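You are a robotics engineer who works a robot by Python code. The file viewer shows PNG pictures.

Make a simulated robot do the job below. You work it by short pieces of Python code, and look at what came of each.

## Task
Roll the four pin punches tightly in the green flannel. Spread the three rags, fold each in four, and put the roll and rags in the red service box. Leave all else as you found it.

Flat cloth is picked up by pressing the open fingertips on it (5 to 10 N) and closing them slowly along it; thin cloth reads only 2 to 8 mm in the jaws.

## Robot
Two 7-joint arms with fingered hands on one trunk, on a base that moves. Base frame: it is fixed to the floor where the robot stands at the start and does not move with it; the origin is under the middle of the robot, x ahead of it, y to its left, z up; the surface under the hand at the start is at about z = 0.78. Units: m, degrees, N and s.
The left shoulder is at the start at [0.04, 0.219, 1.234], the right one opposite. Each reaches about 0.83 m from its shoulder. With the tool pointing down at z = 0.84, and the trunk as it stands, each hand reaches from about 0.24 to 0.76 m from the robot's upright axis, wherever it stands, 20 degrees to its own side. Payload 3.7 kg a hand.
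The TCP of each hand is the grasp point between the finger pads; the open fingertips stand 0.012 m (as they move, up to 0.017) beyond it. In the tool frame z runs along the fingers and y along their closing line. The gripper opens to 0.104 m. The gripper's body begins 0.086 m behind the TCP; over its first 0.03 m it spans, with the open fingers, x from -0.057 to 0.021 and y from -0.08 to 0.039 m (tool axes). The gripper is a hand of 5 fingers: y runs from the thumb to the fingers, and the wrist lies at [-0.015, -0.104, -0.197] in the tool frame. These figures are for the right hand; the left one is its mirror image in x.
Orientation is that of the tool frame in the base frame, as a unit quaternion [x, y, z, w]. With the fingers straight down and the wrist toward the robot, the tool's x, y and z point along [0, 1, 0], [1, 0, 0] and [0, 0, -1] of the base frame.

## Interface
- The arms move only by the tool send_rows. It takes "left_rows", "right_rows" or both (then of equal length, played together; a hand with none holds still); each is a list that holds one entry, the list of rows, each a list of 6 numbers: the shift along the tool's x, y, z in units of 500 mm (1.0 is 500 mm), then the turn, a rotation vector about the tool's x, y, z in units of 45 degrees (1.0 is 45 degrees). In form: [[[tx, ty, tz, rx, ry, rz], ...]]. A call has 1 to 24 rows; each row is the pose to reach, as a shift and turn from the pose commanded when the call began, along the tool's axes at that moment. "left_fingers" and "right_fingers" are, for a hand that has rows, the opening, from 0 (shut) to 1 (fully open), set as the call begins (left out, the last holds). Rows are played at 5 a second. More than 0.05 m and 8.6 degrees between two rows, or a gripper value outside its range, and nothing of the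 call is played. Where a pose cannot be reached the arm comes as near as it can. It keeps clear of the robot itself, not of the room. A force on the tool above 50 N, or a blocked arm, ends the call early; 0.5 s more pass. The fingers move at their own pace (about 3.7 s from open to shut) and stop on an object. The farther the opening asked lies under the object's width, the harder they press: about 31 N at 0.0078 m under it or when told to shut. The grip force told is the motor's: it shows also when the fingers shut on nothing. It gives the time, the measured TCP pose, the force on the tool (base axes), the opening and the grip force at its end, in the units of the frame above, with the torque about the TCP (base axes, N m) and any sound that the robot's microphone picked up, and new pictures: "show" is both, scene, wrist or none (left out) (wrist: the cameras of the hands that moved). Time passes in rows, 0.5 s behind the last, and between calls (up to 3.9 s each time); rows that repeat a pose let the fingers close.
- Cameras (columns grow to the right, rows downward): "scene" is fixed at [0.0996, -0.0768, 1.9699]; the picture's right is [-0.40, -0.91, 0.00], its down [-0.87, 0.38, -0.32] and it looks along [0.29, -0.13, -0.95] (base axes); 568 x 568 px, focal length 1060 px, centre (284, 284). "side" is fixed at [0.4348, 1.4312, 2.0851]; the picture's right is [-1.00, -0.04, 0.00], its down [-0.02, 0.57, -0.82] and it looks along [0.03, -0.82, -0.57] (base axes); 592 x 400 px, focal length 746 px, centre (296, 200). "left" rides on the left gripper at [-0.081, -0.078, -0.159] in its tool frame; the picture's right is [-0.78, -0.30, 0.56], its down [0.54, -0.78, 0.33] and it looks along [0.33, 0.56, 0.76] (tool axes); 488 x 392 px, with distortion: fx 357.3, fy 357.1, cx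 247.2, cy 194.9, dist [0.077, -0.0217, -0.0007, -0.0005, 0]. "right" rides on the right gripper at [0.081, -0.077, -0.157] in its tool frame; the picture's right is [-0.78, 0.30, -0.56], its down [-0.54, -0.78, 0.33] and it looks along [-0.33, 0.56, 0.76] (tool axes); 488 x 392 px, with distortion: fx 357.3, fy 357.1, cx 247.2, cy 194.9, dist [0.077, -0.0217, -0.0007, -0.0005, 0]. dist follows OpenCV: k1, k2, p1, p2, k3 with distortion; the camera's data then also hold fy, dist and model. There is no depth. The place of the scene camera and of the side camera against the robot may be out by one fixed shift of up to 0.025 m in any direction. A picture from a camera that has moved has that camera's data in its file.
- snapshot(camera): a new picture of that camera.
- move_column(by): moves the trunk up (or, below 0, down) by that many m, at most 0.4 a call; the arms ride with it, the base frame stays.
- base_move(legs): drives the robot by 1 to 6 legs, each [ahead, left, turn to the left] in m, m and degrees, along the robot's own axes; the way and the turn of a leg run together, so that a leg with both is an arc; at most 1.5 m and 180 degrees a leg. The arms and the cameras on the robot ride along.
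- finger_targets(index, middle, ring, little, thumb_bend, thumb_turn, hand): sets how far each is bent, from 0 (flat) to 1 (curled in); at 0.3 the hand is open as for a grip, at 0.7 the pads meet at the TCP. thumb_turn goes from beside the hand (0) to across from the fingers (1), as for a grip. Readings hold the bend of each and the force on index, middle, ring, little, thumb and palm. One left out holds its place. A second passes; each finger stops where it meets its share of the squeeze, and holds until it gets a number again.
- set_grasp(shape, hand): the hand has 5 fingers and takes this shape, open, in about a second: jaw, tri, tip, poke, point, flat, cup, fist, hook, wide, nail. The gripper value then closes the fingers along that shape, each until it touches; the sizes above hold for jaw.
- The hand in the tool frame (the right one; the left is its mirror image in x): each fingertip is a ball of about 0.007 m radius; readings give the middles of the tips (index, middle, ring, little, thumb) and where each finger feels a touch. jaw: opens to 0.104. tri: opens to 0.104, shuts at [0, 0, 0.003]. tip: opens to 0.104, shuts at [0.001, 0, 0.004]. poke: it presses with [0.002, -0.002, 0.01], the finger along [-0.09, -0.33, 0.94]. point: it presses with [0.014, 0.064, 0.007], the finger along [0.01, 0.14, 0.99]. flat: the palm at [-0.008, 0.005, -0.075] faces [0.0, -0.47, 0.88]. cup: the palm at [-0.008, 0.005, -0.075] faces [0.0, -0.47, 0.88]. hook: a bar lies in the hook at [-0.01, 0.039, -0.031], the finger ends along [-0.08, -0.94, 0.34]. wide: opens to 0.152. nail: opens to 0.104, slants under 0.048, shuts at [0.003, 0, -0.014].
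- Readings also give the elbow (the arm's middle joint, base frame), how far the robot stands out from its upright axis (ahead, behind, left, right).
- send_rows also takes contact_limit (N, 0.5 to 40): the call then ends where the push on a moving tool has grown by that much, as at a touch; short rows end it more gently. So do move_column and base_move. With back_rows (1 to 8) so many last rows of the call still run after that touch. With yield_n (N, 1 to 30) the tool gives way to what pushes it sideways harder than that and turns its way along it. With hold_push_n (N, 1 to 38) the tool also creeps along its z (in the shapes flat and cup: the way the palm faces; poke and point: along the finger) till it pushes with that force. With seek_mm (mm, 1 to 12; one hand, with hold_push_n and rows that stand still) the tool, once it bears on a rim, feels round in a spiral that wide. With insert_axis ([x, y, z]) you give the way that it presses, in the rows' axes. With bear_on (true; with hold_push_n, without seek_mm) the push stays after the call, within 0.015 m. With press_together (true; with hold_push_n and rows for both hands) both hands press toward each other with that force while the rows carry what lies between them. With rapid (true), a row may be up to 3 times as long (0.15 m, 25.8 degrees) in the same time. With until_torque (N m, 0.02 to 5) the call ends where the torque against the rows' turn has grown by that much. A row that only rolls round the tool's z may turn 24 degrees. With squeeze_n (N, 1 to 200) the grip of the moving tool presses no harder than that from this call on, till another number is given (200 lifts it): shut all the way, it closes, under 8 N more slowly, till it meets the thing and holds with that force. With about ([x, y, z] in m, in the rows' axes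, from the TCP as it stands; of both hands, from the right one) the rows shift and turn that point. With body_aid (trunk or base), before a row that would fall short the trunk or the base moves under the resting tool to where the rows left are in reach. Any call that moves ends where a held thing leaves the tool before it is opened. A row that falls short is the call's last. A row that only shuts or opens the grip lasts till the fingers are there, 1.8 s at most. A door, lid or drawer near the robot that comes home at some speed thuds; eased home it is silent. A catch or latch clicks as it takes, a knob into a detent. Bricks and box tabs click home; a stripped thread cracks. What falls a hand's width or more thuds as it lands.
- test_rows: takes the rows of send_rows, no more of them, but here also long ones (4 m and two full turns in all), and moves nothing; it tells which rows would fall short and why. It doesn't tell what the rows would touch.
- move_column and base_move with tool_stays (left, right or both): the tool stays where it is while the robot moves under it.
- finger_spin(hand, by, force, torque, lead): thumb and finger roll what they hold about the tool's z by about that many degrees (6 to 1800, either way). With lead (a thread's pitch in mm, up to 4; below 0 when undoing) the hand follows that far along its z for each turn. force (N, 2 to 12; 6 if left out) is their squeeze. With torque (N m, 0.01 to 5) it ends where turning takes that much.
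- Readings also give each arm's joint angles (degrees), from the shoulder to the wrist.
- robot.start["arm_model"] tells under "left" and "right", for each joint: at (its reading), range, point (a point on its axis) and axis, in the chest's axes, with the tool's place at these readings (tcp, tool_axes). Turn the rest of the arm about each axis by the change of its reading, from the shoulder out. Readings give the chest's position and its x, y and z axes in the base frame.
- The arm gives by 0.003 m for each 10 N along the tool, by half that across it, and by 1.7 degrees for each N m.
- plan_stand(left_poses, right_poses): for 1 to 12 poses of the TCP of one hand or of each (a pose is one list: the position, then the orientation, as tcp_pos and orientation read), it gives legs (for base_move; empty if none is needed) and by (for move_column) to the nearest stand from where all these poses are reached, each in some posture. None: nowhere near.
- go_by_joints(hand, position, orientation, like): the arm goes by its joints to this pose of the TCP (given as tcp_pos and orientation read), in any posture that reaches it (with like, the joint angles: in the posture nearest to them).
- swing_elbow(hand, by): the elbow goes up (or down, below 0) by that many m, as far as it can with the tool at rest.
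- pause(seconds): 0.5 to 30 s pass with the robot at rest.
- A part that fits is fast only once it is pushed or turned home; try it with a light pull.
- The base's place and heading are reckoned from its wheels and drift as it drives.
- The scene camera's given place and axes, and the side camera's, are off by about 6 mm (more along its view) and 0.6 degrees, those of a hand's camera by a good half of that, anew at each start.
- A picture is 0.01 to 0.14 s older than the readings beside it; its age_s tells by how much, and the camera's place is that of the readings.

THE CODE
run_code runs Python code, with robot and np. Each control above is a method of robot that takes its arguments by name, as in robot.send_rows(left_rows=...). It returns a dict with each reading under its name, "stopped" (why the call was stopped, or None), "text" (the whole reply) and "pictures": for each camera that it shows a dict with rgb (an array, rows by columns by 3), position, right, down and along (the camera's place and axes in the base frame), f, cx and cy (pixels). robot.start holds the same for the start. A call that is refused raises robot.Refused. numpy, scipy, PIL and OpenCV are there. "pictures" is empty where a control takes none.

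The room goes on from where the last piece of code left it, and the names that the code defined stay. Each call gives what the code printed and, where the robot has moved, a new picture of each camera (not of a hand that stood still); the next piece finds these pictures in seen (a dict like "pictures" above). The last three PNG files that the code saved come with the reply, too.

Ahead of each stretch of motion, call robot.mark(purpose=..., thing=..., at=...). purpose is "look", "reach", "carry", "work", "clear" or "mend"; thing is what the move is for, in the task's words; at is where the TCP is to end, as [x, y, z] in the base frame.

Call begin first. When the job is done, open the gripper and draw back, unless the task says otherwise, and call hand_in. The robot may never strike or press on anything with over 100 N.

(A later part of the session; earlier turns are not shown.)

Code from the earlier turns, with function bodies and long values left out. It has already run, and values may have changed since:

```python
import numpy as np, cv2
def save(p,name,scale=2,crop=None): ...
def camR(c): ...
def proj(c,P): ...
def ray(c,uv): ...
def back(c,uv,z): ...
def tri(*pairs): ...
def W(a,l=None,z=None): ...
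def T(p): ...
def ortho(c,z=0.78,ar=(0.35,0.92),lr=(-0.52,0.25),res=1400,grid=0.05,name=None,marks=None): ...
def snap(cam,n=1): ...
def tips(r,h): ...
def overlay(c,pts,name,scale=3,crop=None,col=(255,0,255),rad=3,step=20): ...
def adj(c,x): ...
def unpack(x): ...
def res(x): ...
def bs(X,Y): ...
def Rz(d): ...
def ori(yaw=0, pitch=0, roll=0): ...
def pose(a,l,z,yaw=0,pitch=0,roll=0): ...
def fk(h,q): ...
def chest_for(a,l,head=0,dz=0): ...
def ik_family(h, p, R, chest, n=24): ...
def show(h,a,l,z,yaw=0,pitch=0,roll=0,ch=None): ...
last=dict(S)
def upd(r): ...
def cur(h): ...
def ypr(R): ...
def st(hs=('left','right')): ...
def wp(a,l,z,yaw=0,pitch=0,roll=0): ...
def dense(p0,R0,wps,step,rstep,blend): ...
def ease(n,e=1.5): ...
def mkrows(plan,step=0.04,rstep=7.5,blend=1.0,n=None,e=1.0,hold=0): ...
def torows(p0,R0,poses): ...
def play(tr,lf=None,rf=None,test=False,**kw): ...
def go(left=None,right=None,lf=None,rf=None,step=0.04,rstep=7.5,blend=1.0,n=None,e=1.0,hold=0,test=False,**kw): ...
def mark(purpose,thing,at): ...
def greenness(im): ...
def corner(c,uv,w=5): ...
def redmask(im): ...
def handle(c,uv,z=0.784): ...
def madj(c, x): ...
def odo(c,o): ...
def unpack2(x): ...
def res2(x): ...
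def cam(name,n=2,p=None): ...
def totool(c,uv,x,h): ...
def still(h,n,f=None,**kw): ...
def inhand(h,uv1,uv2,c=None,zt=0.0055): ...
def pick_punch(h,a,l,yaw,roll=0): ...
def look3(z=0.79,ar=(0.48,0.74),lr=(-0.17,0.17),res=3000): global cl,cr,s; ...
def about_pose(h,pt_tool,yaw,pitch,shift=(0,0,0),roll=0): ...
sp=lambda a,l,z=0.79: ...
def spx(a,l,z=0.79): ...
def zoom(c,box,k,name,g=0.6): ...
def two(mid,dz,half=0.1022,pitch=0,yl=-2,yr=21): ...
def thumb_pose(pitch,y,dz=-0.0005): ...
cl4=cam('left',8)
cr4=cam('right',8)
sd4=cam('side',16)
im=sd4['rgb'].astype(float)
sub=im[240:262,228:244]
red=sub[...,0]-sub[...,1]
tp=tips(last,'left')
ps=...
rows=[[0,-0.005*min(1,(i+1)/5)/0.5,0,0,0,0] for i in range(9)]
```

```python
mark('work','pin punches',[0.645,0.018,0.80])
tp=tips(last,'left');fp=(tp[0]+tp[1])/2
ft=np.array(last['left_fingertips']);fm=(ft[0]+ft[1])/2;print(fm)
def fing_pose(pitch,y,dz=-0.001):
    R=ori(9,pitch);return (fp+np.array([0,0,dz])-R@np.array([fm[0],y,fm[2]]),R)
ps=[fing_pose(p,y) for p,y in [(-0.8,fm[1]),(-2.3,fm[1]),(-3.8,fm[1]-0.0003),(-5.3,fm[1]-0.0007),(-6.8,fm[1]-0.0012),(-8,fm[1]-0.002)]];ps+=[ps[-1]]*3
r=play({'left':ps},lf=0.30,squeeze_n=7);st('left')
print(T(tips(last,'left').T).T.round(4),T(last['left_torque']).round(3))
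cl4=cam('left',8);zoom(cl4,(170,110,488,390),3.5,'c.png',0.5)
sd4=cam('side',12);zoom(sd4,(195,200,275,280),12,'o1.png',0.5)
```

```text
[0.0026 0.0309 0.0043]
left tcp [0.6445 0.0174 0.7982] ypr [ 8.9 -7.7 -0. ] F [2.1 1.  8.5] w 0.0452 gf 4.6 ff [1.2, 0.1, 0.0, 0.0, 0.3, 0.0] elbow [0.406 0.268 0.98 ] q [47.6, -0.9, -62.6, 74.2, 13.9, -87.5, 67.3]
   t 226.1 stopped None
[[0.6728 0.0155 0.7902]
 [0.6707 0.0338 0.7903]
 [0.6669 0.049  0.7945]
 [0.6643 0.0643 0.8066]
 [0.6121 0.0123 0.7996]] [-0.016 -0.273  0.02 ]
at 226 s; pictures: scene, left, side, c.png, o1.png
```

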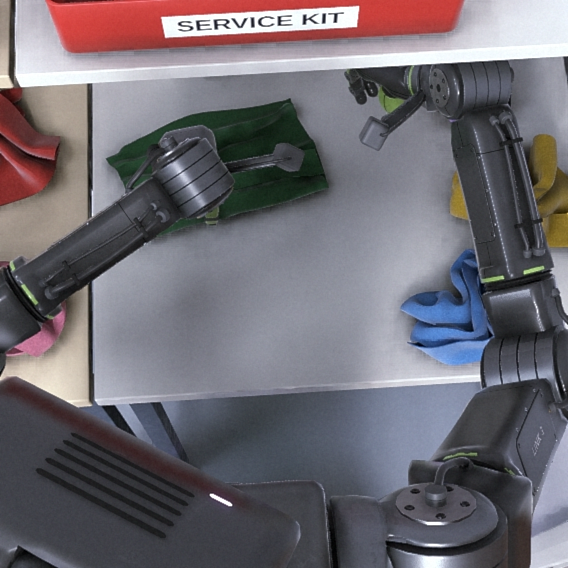

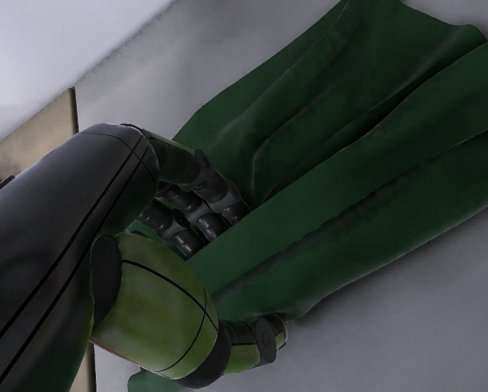

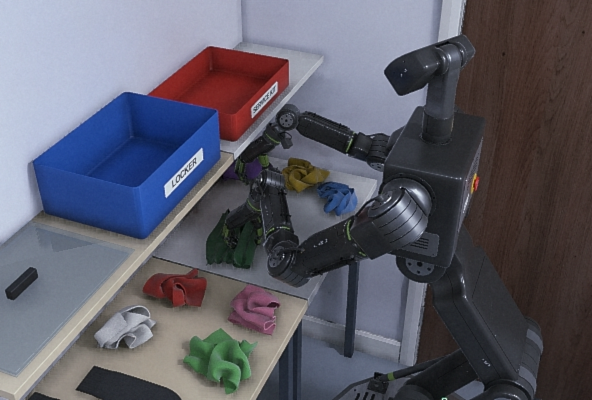

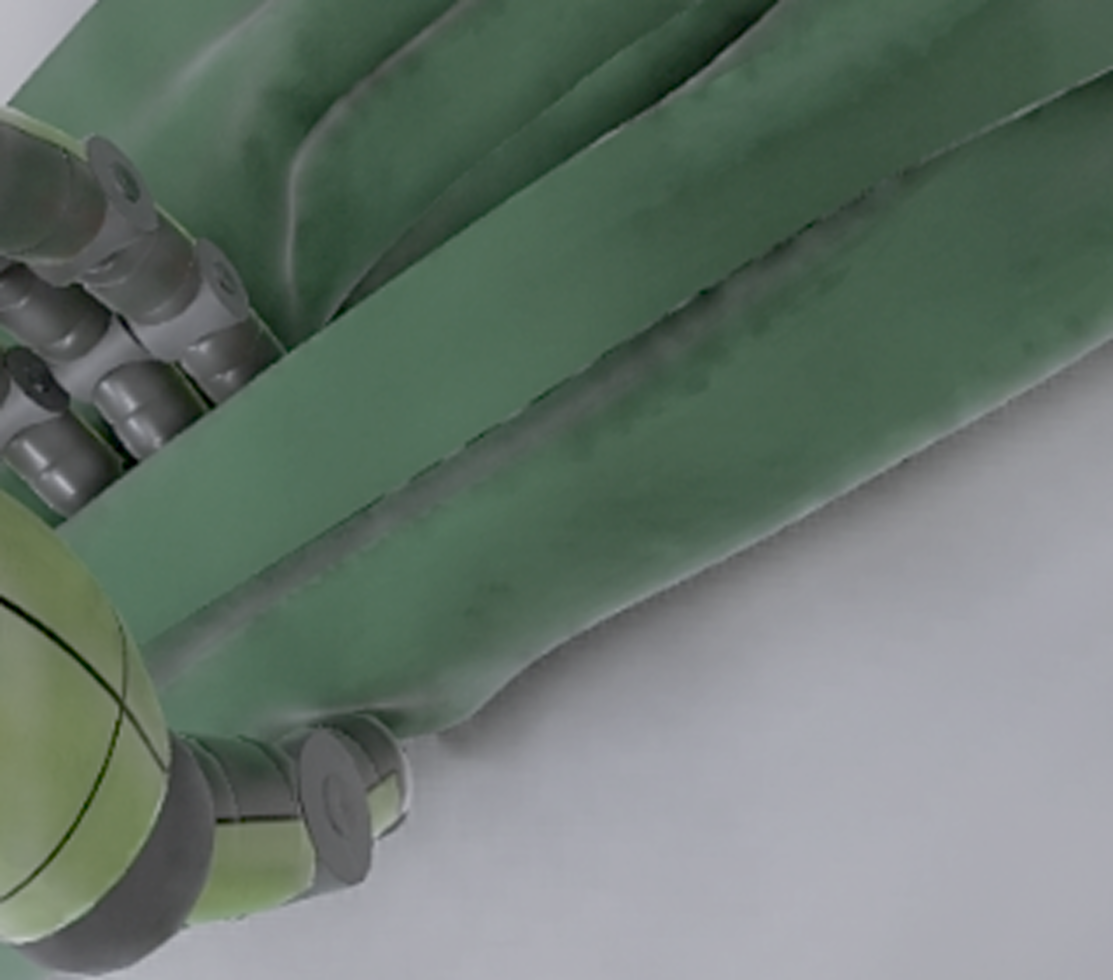

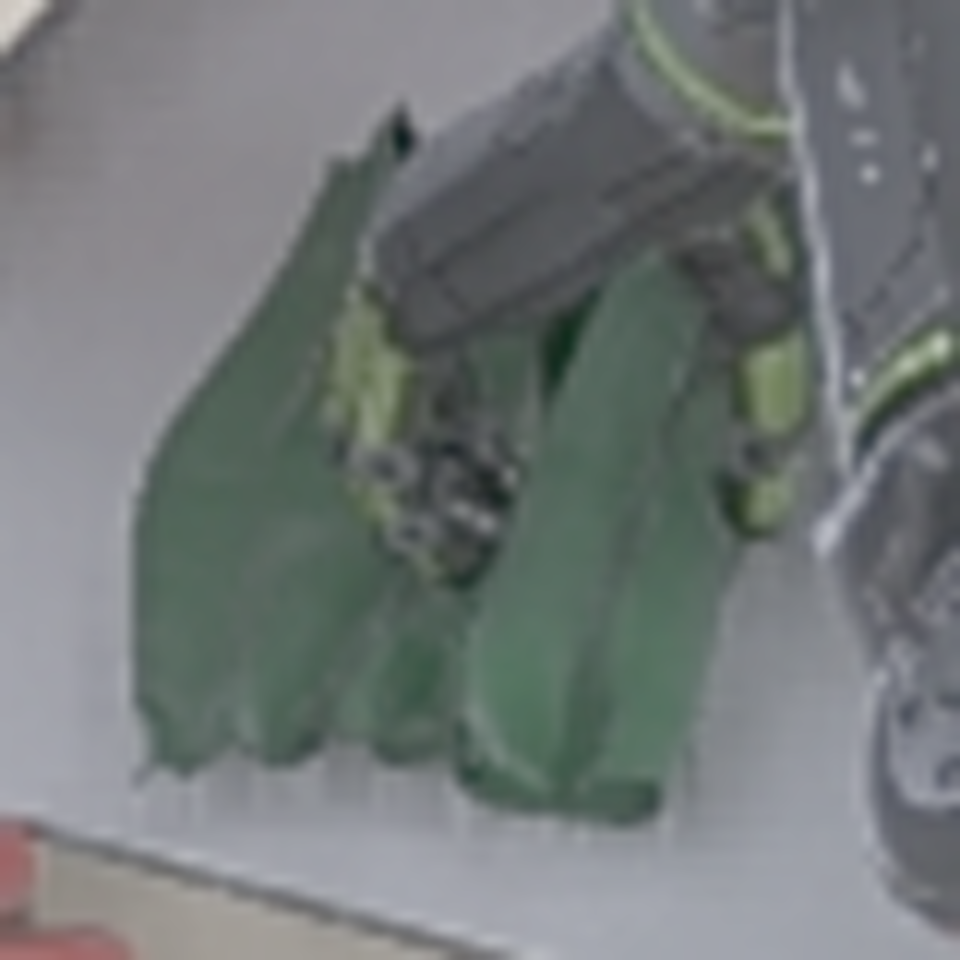

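```python
ps=[fing_pose(p,y,-0.0005) for p,y in [(-9,fm[1]-0.003),(-10,fm[1]-0.004),(-11,fm[1]-0.005),(-11.5,fm[1]-0.006)]];ps+=[ps[-1]]*4
r=play({'left':ps},lf=0.30,squeeze_n=9);st('left')
print(T(tips(last,'left').T).T.round(4),T(last['left_torque']).round(3))
cl4=cam('left',8);zoom(cl4,(170,110,488,390),3.5,'c.png',0.5)
sd4=cam('side',12);zoom(sd4,(195,200,275,280),12,'o1.png',0.5)
```

```text
left tcp [0.6483 0.0176 0.7992] ypr [  9.2 -11.4   0.1] F [1.4 1.3 9. ] w 0.0432 gf 5.1 ff [1.8, 0.0, 0.0, 0.1, 0.4, 0.0] elbow [0.419 0.267 0.995] q [51.1, -1.0, -64.3, 70.3, 20.7, -86.8, 67.4]
   t 227.8 stopped None
[[0.6739 0.0162 0.7899]
 [0.6715 0.0324 0.7905]
 [0.669  0.0492 0.7941]
 [0.6663 0.0637 0.8068]
 [0.6167 0.0124 0.8028]] [ 0.022 -0.29   0.05 ]
at 230 s; pictures: scene, left, side, c.png, o1.png
```

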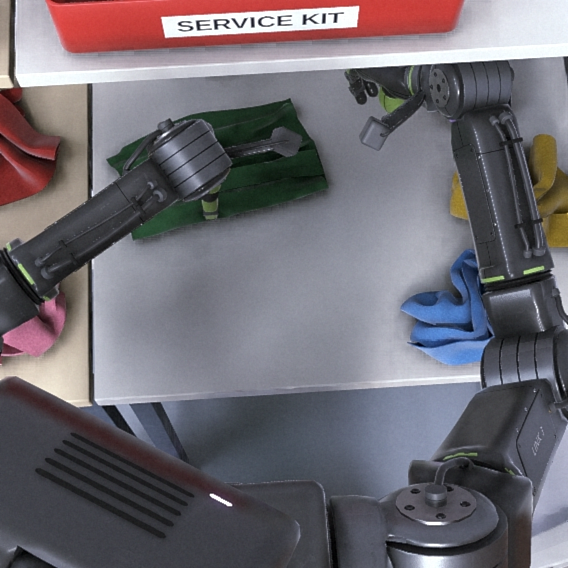

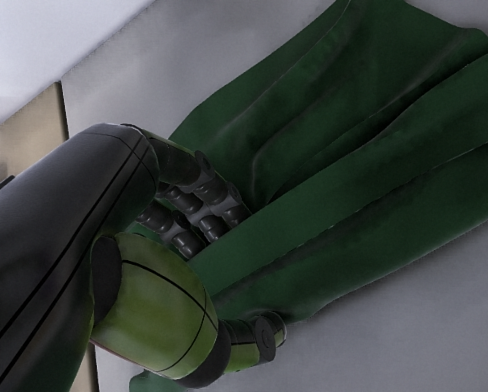

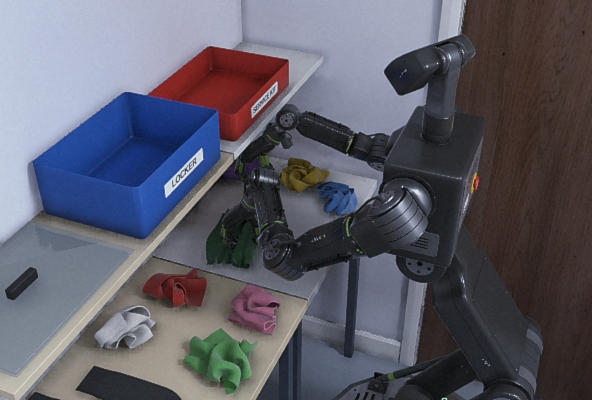

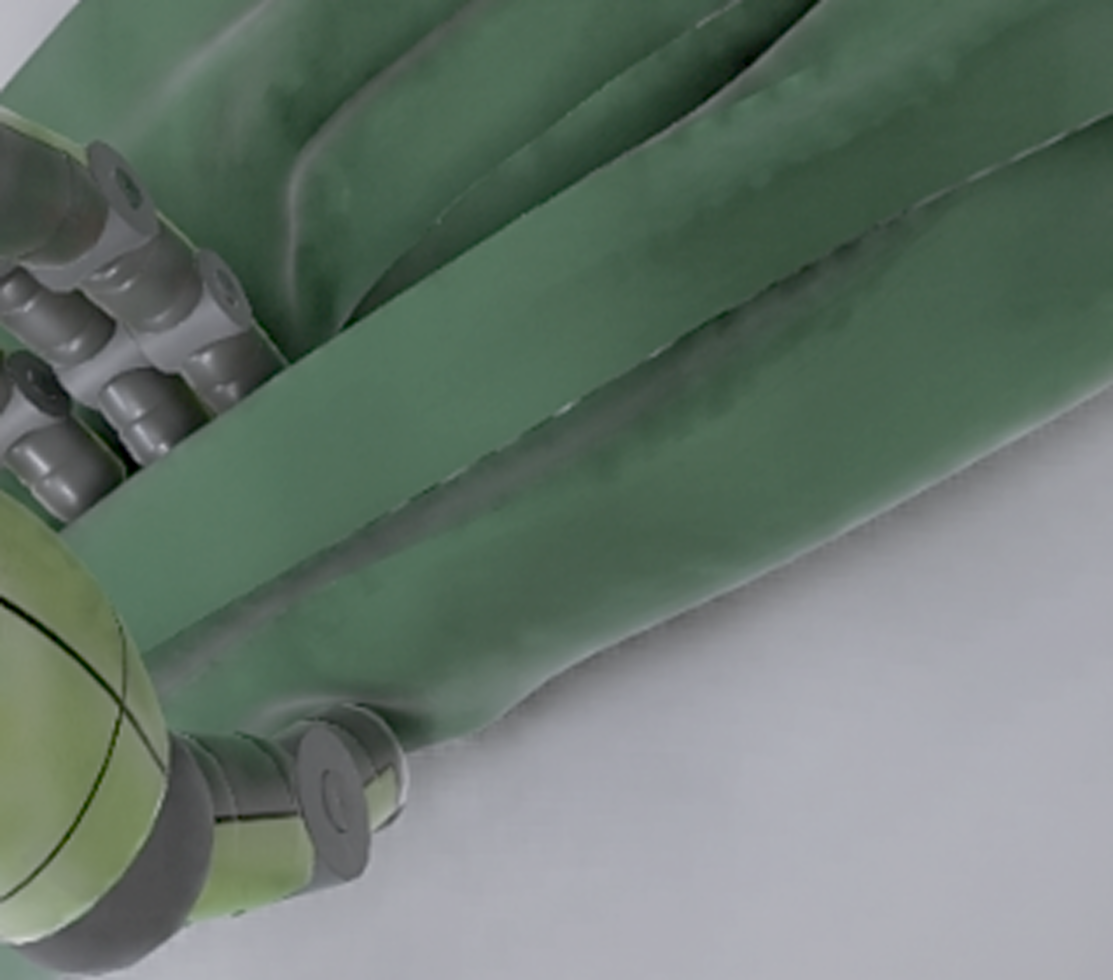

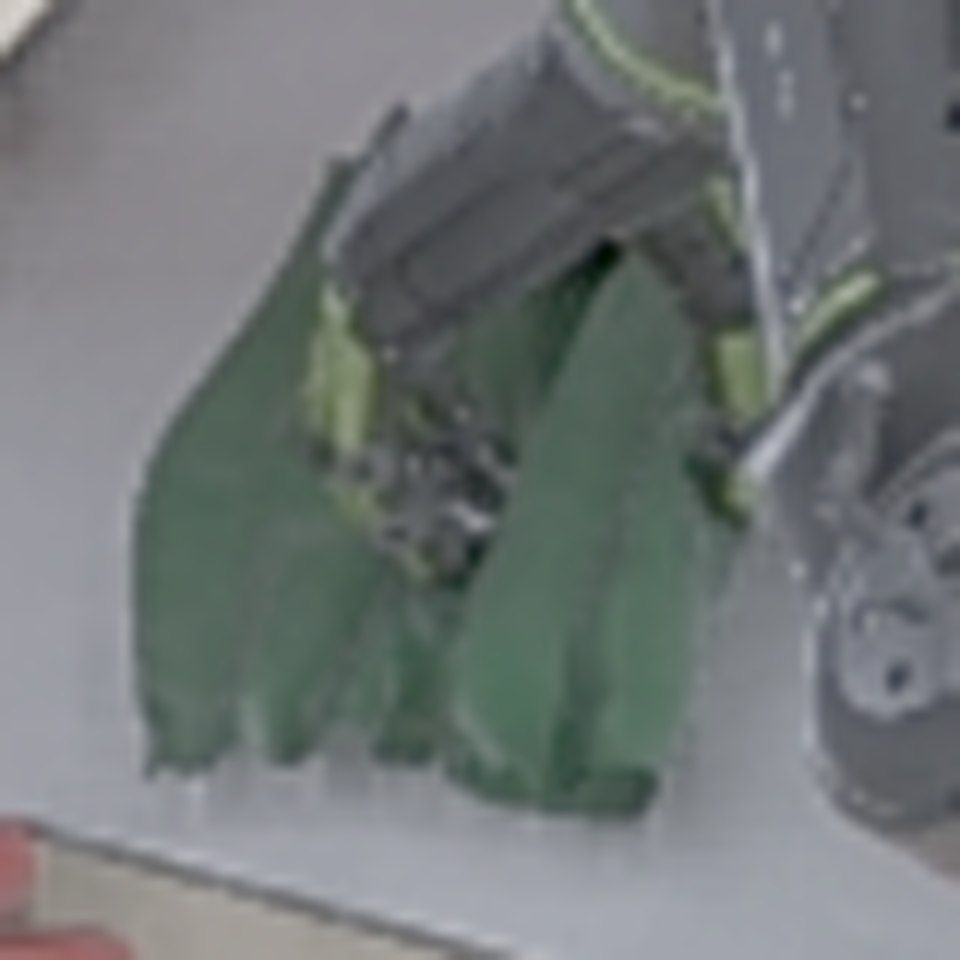

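```python
mark('clear','pin punches',[0.60,0.018,0.835])
r=go(left=[wp(0.646,0.0176,0.812,9,-7)+(0.008,),wp(0.635,0.017,0.83,8,0),wp(0.57,0.012,0.835,6,8)],lf=0.55,step=0.025);st('left')
r=upd(robot.set_grasp(shape='flat',hand='left'))
print(np.array(last['left_fingertips']).round(4));print(T(tips(last,'left').T).T.round(4))
look3(0.785,(0.52,0.80),(-0.17,0.17),3000)
```

```text
left tcp [0.5683 0.0127 0.8314] ypr [6.  7.  0.1] F [0.4 0.1 0.1] w 0.0569 gf 0.1 ff [0.0, 0.1, 0.0, 0.0, 0.0, 0.0] elbow [0.393 0.301 0.963] q [44.7, 5.4, -76.6, 100.5, 1.1, -99.3, 80.8]
   t 232.0 stopped None
[[-0.011   0.0925 -0.0201]
 [ 0.0113  0.1041 -0.0169]
 [ 0.0319  0.0914 -0.0177]
 [ 0.0541  0.0721 -0.0318]
 [-0.046   0.0524 -0.0463]]
[[ 0.6588  0.0112  0.8625]
 [ 0.6683  0.0346  0.8608]
 [ 0.6535  0.0538  0.8602]
 [ 0.6304  0.0736  0.8719]
 [ 0.6198 -0.0282  0.8836]]
at 233 s; pictures: scene, left, side, c.png, b.png, o1.png
```

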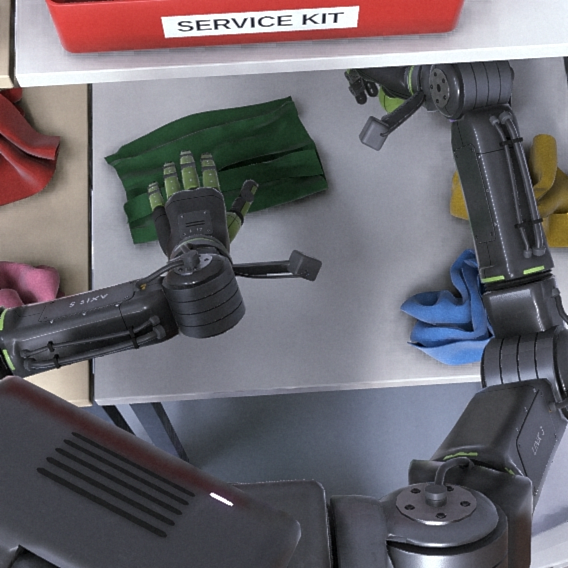

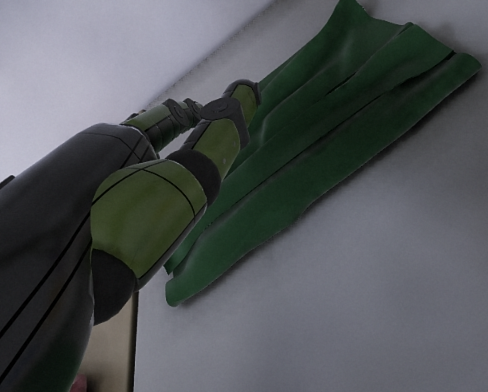

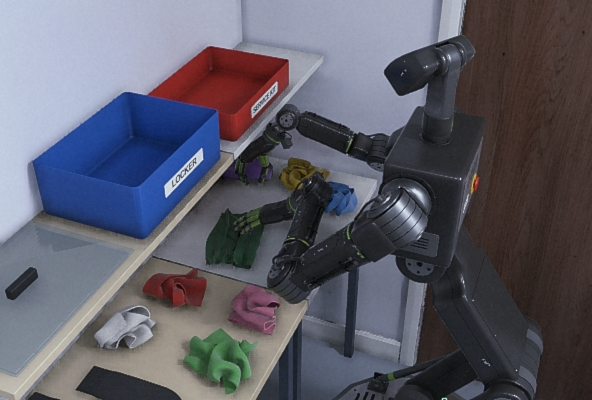

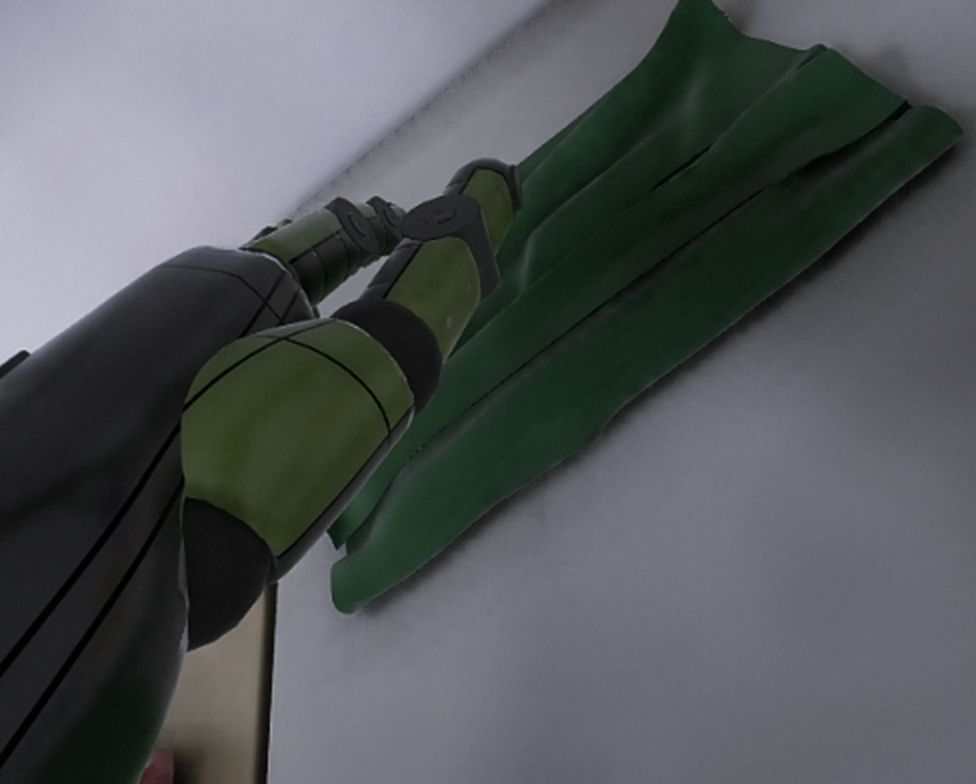

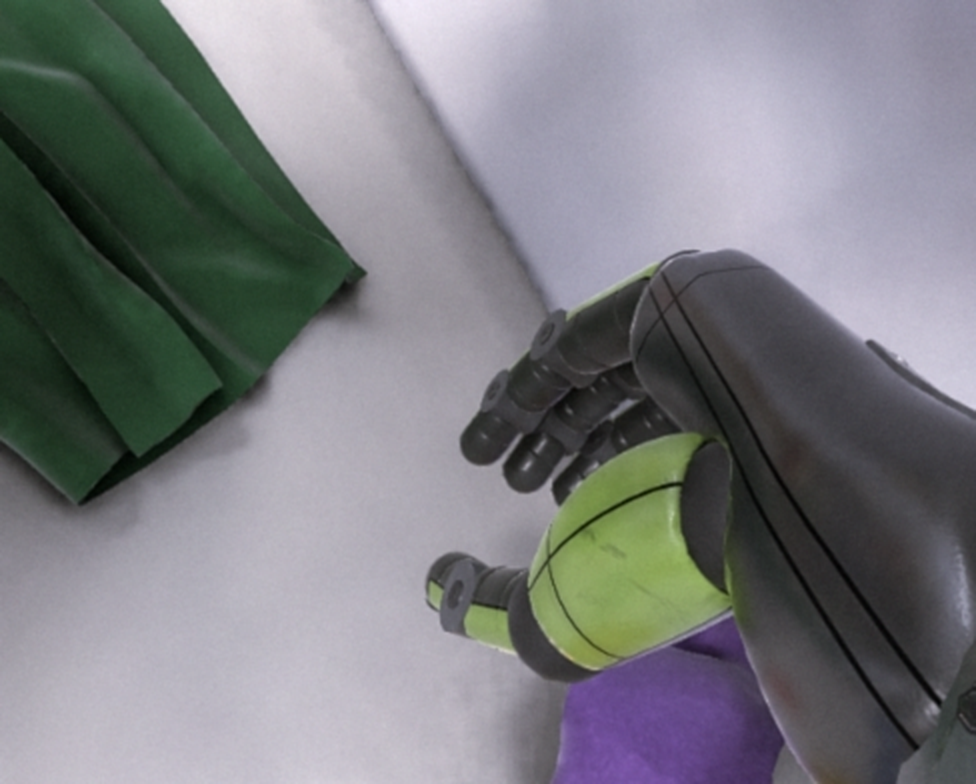

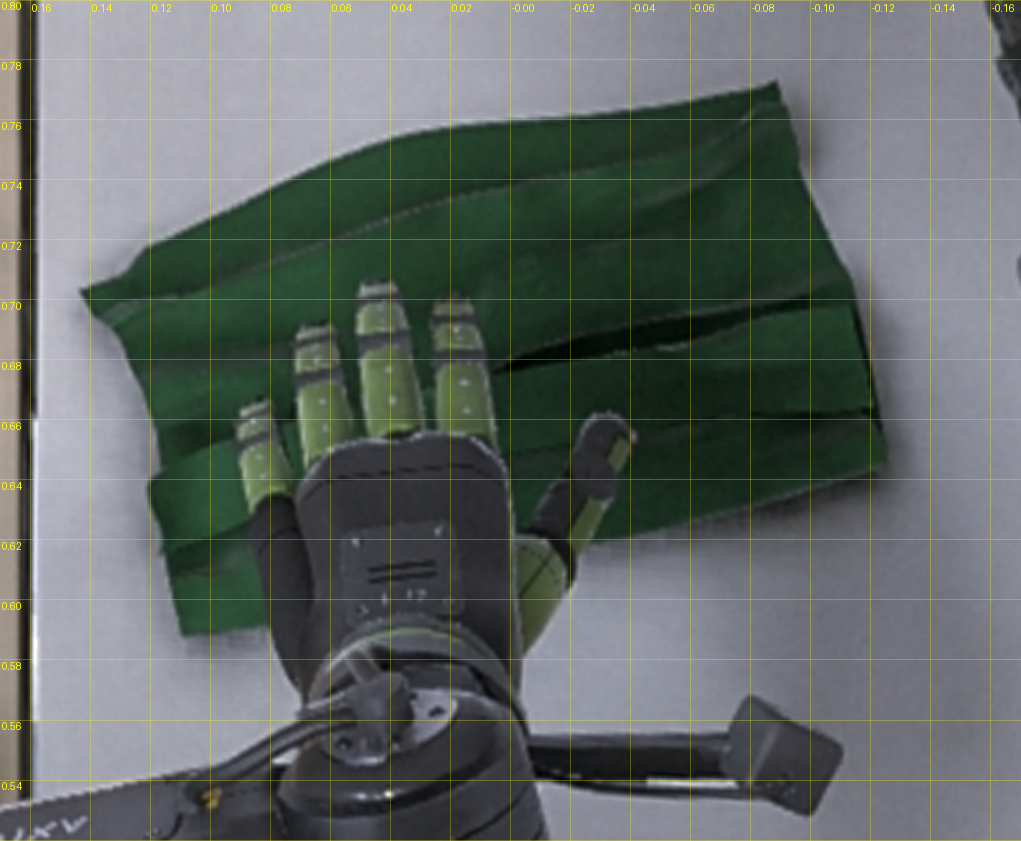

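```python
FM=np.array(last['left_fingertips'])[1]
def flatpose(a,l,z,yaw,pitch):
    R=ori(yaw,pitch);return (W(a,l,z)-R@FM,R)
mark('reach','green flannel',[0.731,0.018,0.7935])
L=[flatpose(0.61,0.02,0.84,-12,5),flatpose(0.596,0.014,0.805,-19,5),flatpose(0.604,0.015,0.7915,-19,5)+(0.008,)]
Rr=[wp(0.725,-0.06,0.85,20),wp(0.731,0.018,0.825,13),wp(0.731,0.018,0.7935,13)+(0.012,)]
go(left=L,right=Rr,test=True)
r=go(left=L,right=Rr,rf=0.28,step=0.03);st()
print(T(tips(last,'left').T).T.round(4));print(T(tips(last,'right').T).T.round(4))
look3(0.785,(0.52,0.80),(-0.17,0.17),3000)
```

```text
['every row is in reach', 'left fingertips at the last pose, as now bent (base frame): [[0.549, -0.206, 0.793], [0.571, -0.196, 0.791], [0.575, -0.171, 0.791], [0.573, -0.141, 0.803], [0.494, -0.206, 0.815]]', 'right fingertips at the last pose, as now bent (base frame): [[0.712, -0.233, 0.79], [0.71, -0.25, 0.79], [0.709, -0.266, 0.793], [0.709, -0.282, 0.806], [0.671, -0.234, 0.791]]']
left tcp [0.5037 0.0378 0.7652] ypr [-19.2   5.3   0.2] F [-0.1  0.1  0.1] w 0.0959 gf 0.0 ff [0.1, 0.0, 0.1, 0.1, 0.0, 0.0] elbow [0.361 0.383 0.955] q [39.7, 20.7, -85.8, 110.8, 1.3, -77.3, 71.2]
right tcp [0.7312 0.0184 0.7938] ypr [12.9 -0.2 -0.1] F [ 0.1  0.5 -0.4] w 0.0289 gf 0.1 ff [0.0, 0.0, 0.0, 0.0, 0.0, 0.1] elbow [ 0.385 -0.173  0.955] q [40.0, 6.8, -38.0, 71.6, 14.7, -66.6, 22.6]
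   t 236.3 stopped None
[[ 0.588  -0.0038  0.7992]
 [ 0.6051  0.013   0.7951]
 [ 0.6045  0.0371  0.7982]
 [ 0.5884  0.0654  0.8056]
 [ 0.5385 -0.0177  0.8174]]
[[ 0.7503  0.0297  0.7899]
 [ 0.7543  0.0132  0.7903]
 [ 0.7586 -0.0025  0.7927]
 [ 0.7639 -0.0189  0.8063]
 [ 0.7094  0.0134  0.7906]]
at 236 s; pictures: scene, right, left, side, c.png, b.png, o1.png
```

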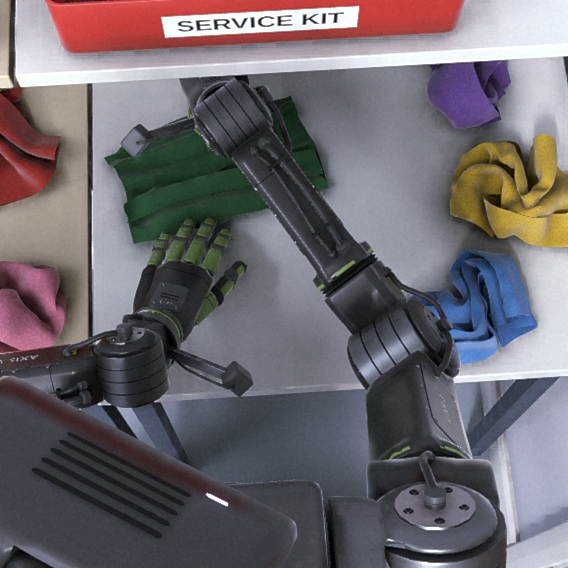

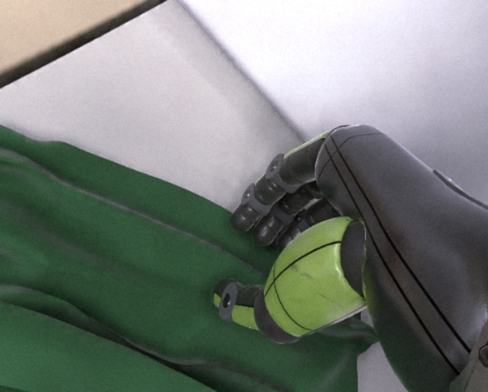

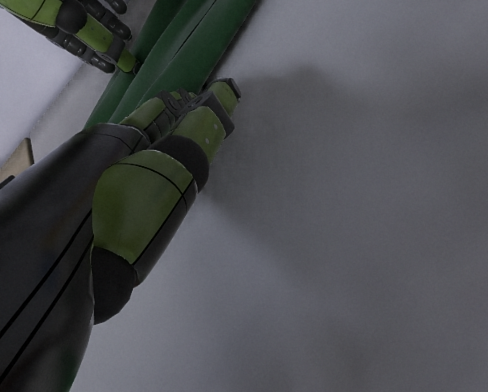

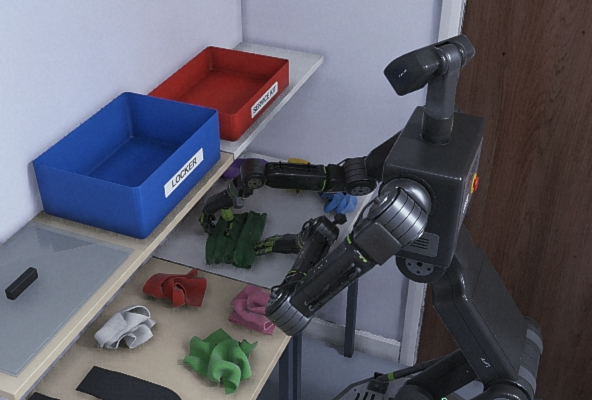

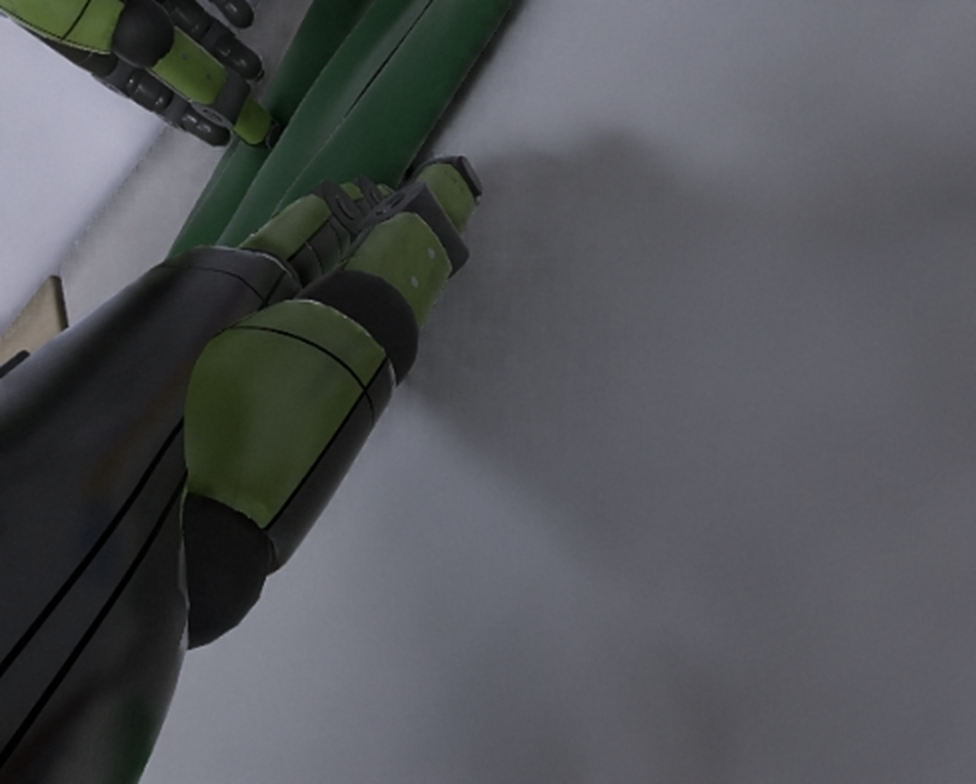

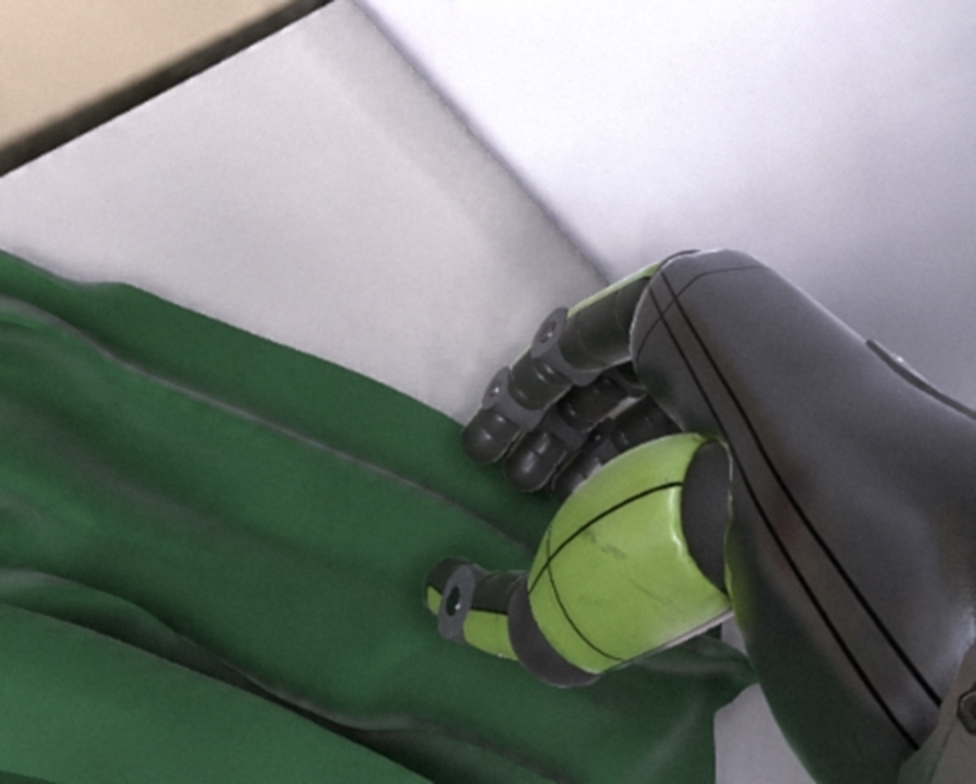

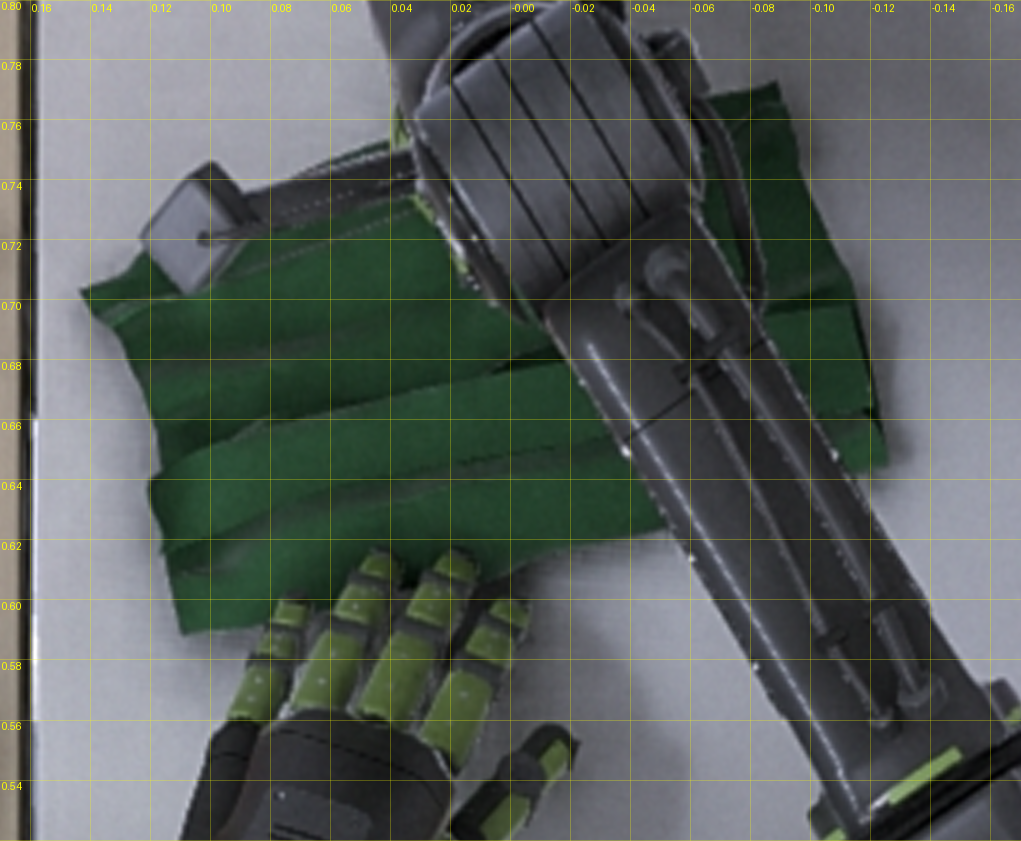

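```python
mark('work','green flannel',[0.727,0.018,0.79])
p,R=cur('left')
r=go(left=(p+W(-0.002,0,-0.0052),R),right=wp(0.730,0.018,0.7905,13),n=3,e=0)
r=still('right',2,None,hold_push_n=6)
rows=[[0,-0.005*min(1,(i+1)/6)/0.5,0,0,0,0] for i in range(8)]
r=upd(robot.send_rows(right_rows=[rows],right_fingers=0.0,hold_push_n=6,squeeze_n=22))
st();print(T(tips(last,'left').T).T.round(4))
mark('work','green flannel',[0.675,0.008,0.872])
r=go(right=[wp(0.727,0.018,0.815,13,3),wp(0.705,0.014,0.85,13,8),wp(0.675,0.008,0.872,13,12)],n=11,hold=1)
st();look3(0.785,(0.52,0.80),(-0.17,0.17),3000)
```

```text
left tcp [0.5016 0.0378 0.7598] ypr [-19.2   5.5   0.2] F [-0.5 -0.2  0.8] w 0.0959 gf 0.0 ff [0.0, 0.0, 0.0, 0.0, 0.1, 0.0] elbow [0.358 0.383 0.953] q [39.1, 20.7, -86.2, 110.2, 0.4, -76.5, 71.5]
right tcp [0.7269 0.0174 0.7887] ypr [13.   0.3  0.5] F [1.4 1.2 6.1] w 0.0 gf 21.8 ff [0.0, 0.0, 0.1, 0.1, 0.3, 0.1] elbow [ 0.379 -0.176  0.951] q [38.7, 7.3, -37.8, 72.6, 14.7, -65.5, 22.7]
   t 241.9 stopped None
[[ 0.5859 -0.0038  0.7942]
 [ 0.6036  0.0148  0.79  ]
 [ 0.6022  0.0381  0.7932]
 [ 0.5863  0.0662  0.8009]
 [ 0.5362 -0.0176  0.8122]]
left tcp [0.5018 0.0375 0.7595] ypr [-19.2   5.4   0.2] F [-0.4 -0.   0.5] w 0.0959 gf 0.1 ff [0.0, 0.1, 0.0, 0.0, 0.1, 0.2] elbow [0.358 0.383 0.952] q [39.1, 20.7, -86.1, 110.2, 0.5, -76.6, 71.5]
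right tcp [0.6736 0.0074 0.8684] ypr [13.  11.4 -0.2] F [-0.   0.3 -1.6] w 0.0 gf 22.1 ff [0.0, 0.0, 0.0, 0.0, 0.1, 0.0] elbow [ 0.34  -0.225  0.93 ] q [30.8, 16.2, -38.4, 103.1, 8.8, -74.0, 30.6]
   t 244.6 stopped None
at 245 s; pictures: scene, right, left, side, c.png, b.png, o1.png
```

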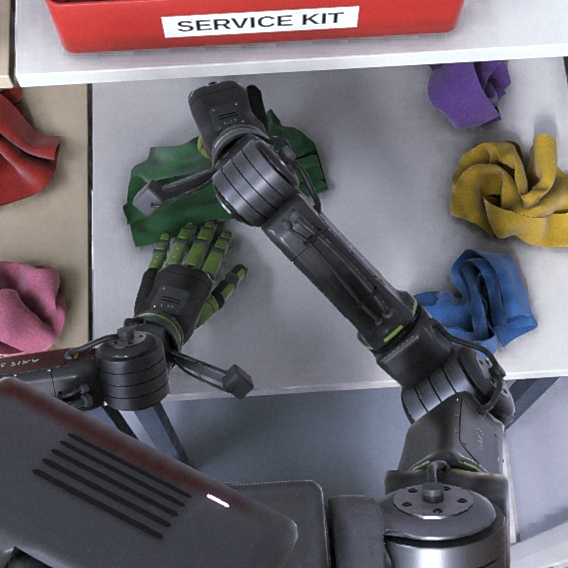

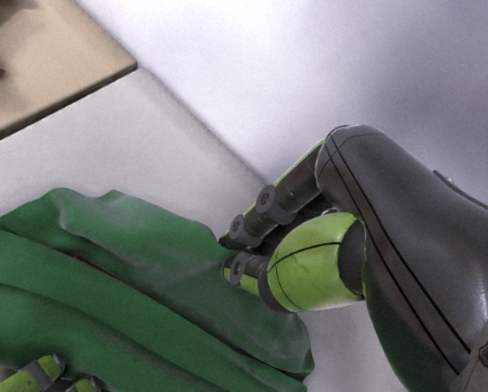

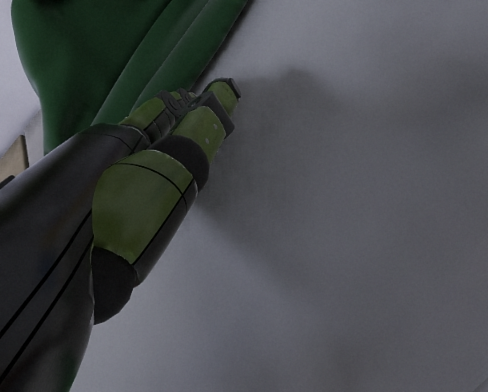

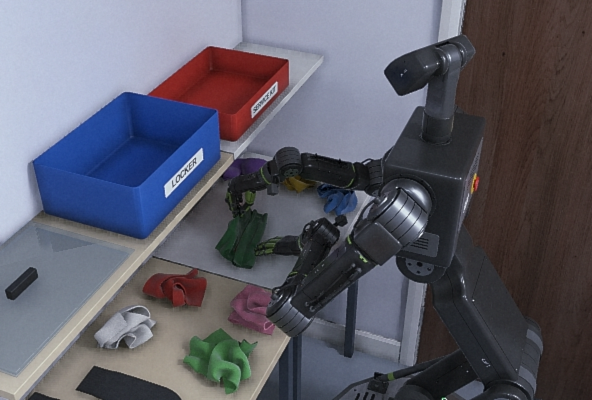

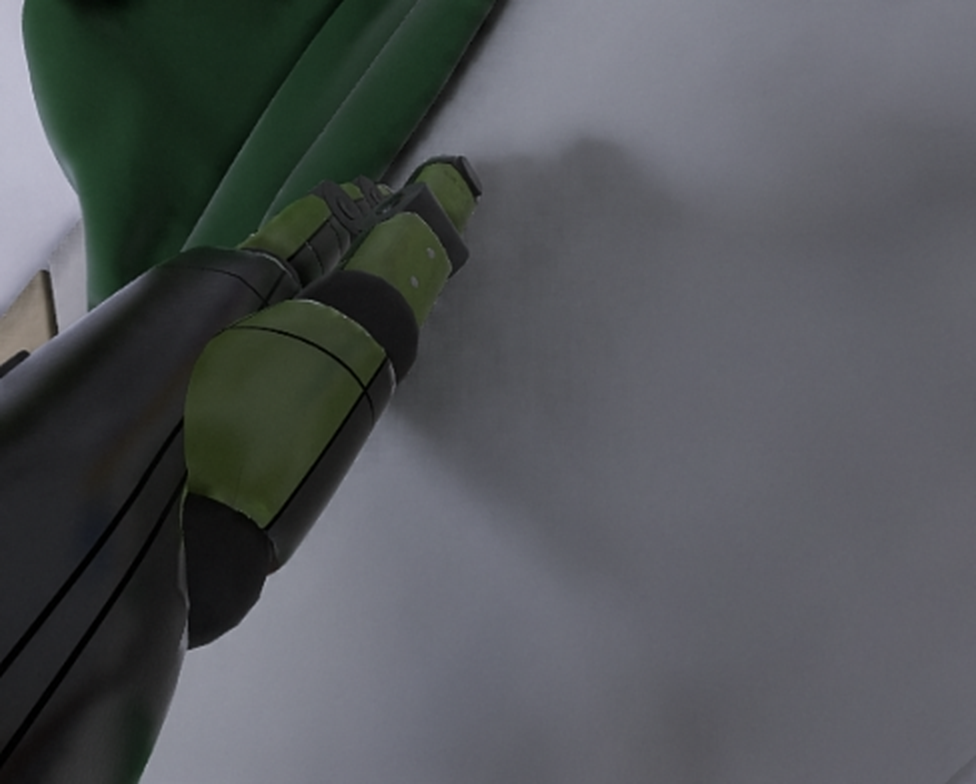

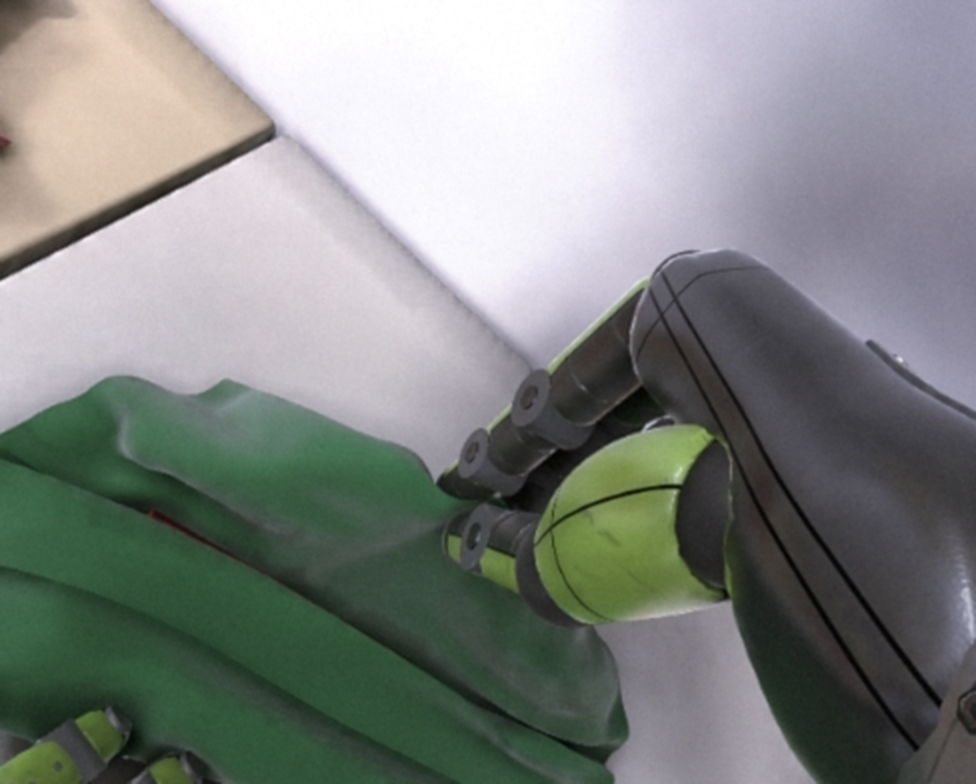

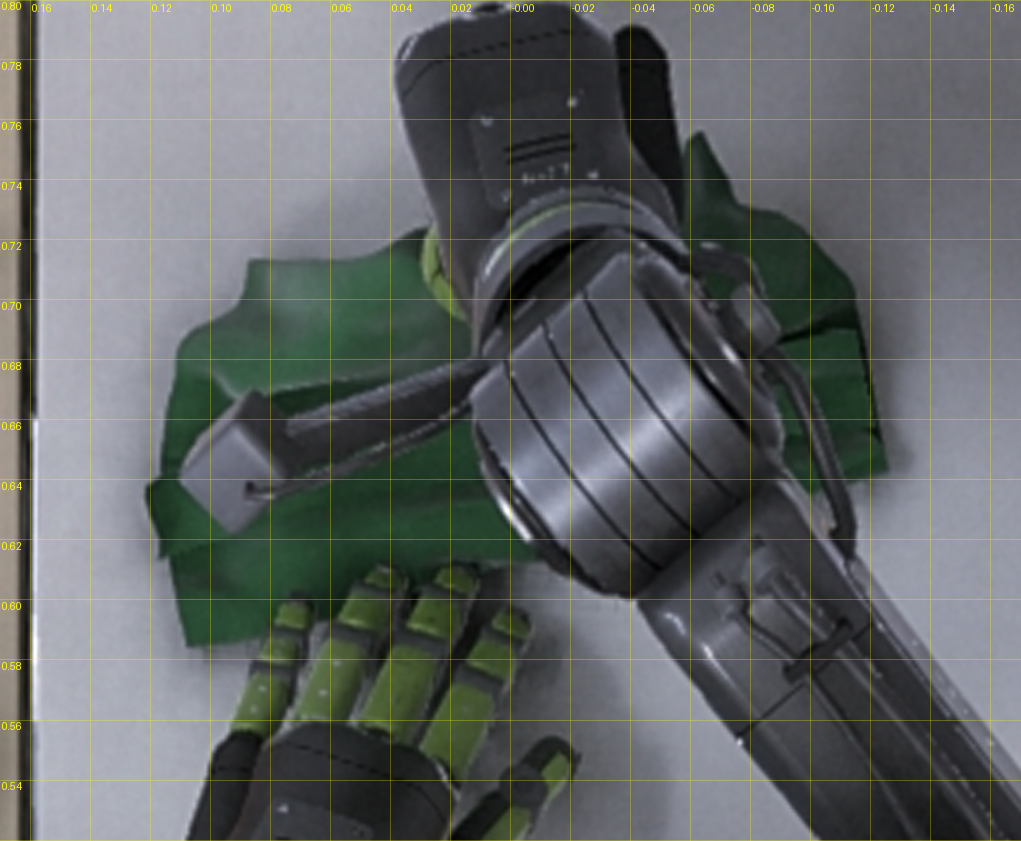

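```python
mark('work','pin punches',[0.62,-0.004,0.875])
r=go(right=[wp(0.655,0.004,0.876,13,12),wp(0.620,-0.004,0.876,13,12)],n=9,hold=2)
st();look3(0.785,(0.52,0.80),(-0.17,0.17),3000)
sd4=cam('side',12);zoom(sd4,(200,195,290,285),11,'c.png',0.5)
```

```text
left tcp [0.5016 0.0374 0.7595] ypr [-19.4   5.4   0.2] F [-1.3  0.1  0.3] w 0.0959 gf 0.1 ff [0.0, 1.2, 0.1, 0.0, 0.0, 0.0] elbow [0.358 0.383 0.952] q [39.1, 20.7, -86.2, 110.2, 0.5, -76.5, 71.5]
right tcp [ 0.6202 -0.0045  0.8757] ypr [12.9 12.4 -0. ] F [ 0.5  0.4 -1.3] w 0.0 gf 22.2 ff [0.0, 0.0, 0.0, 0.0, 0.0, 0.0] elbow [ 0.306 -0.247  0.917] q [23.8, 20.3, -37.9, 116.4, 6.5, -78.2, 32.9]
   t 247.4 stopped None
at 248 s; pictures: scene, right, side, b.png, o1.png, c.png
```

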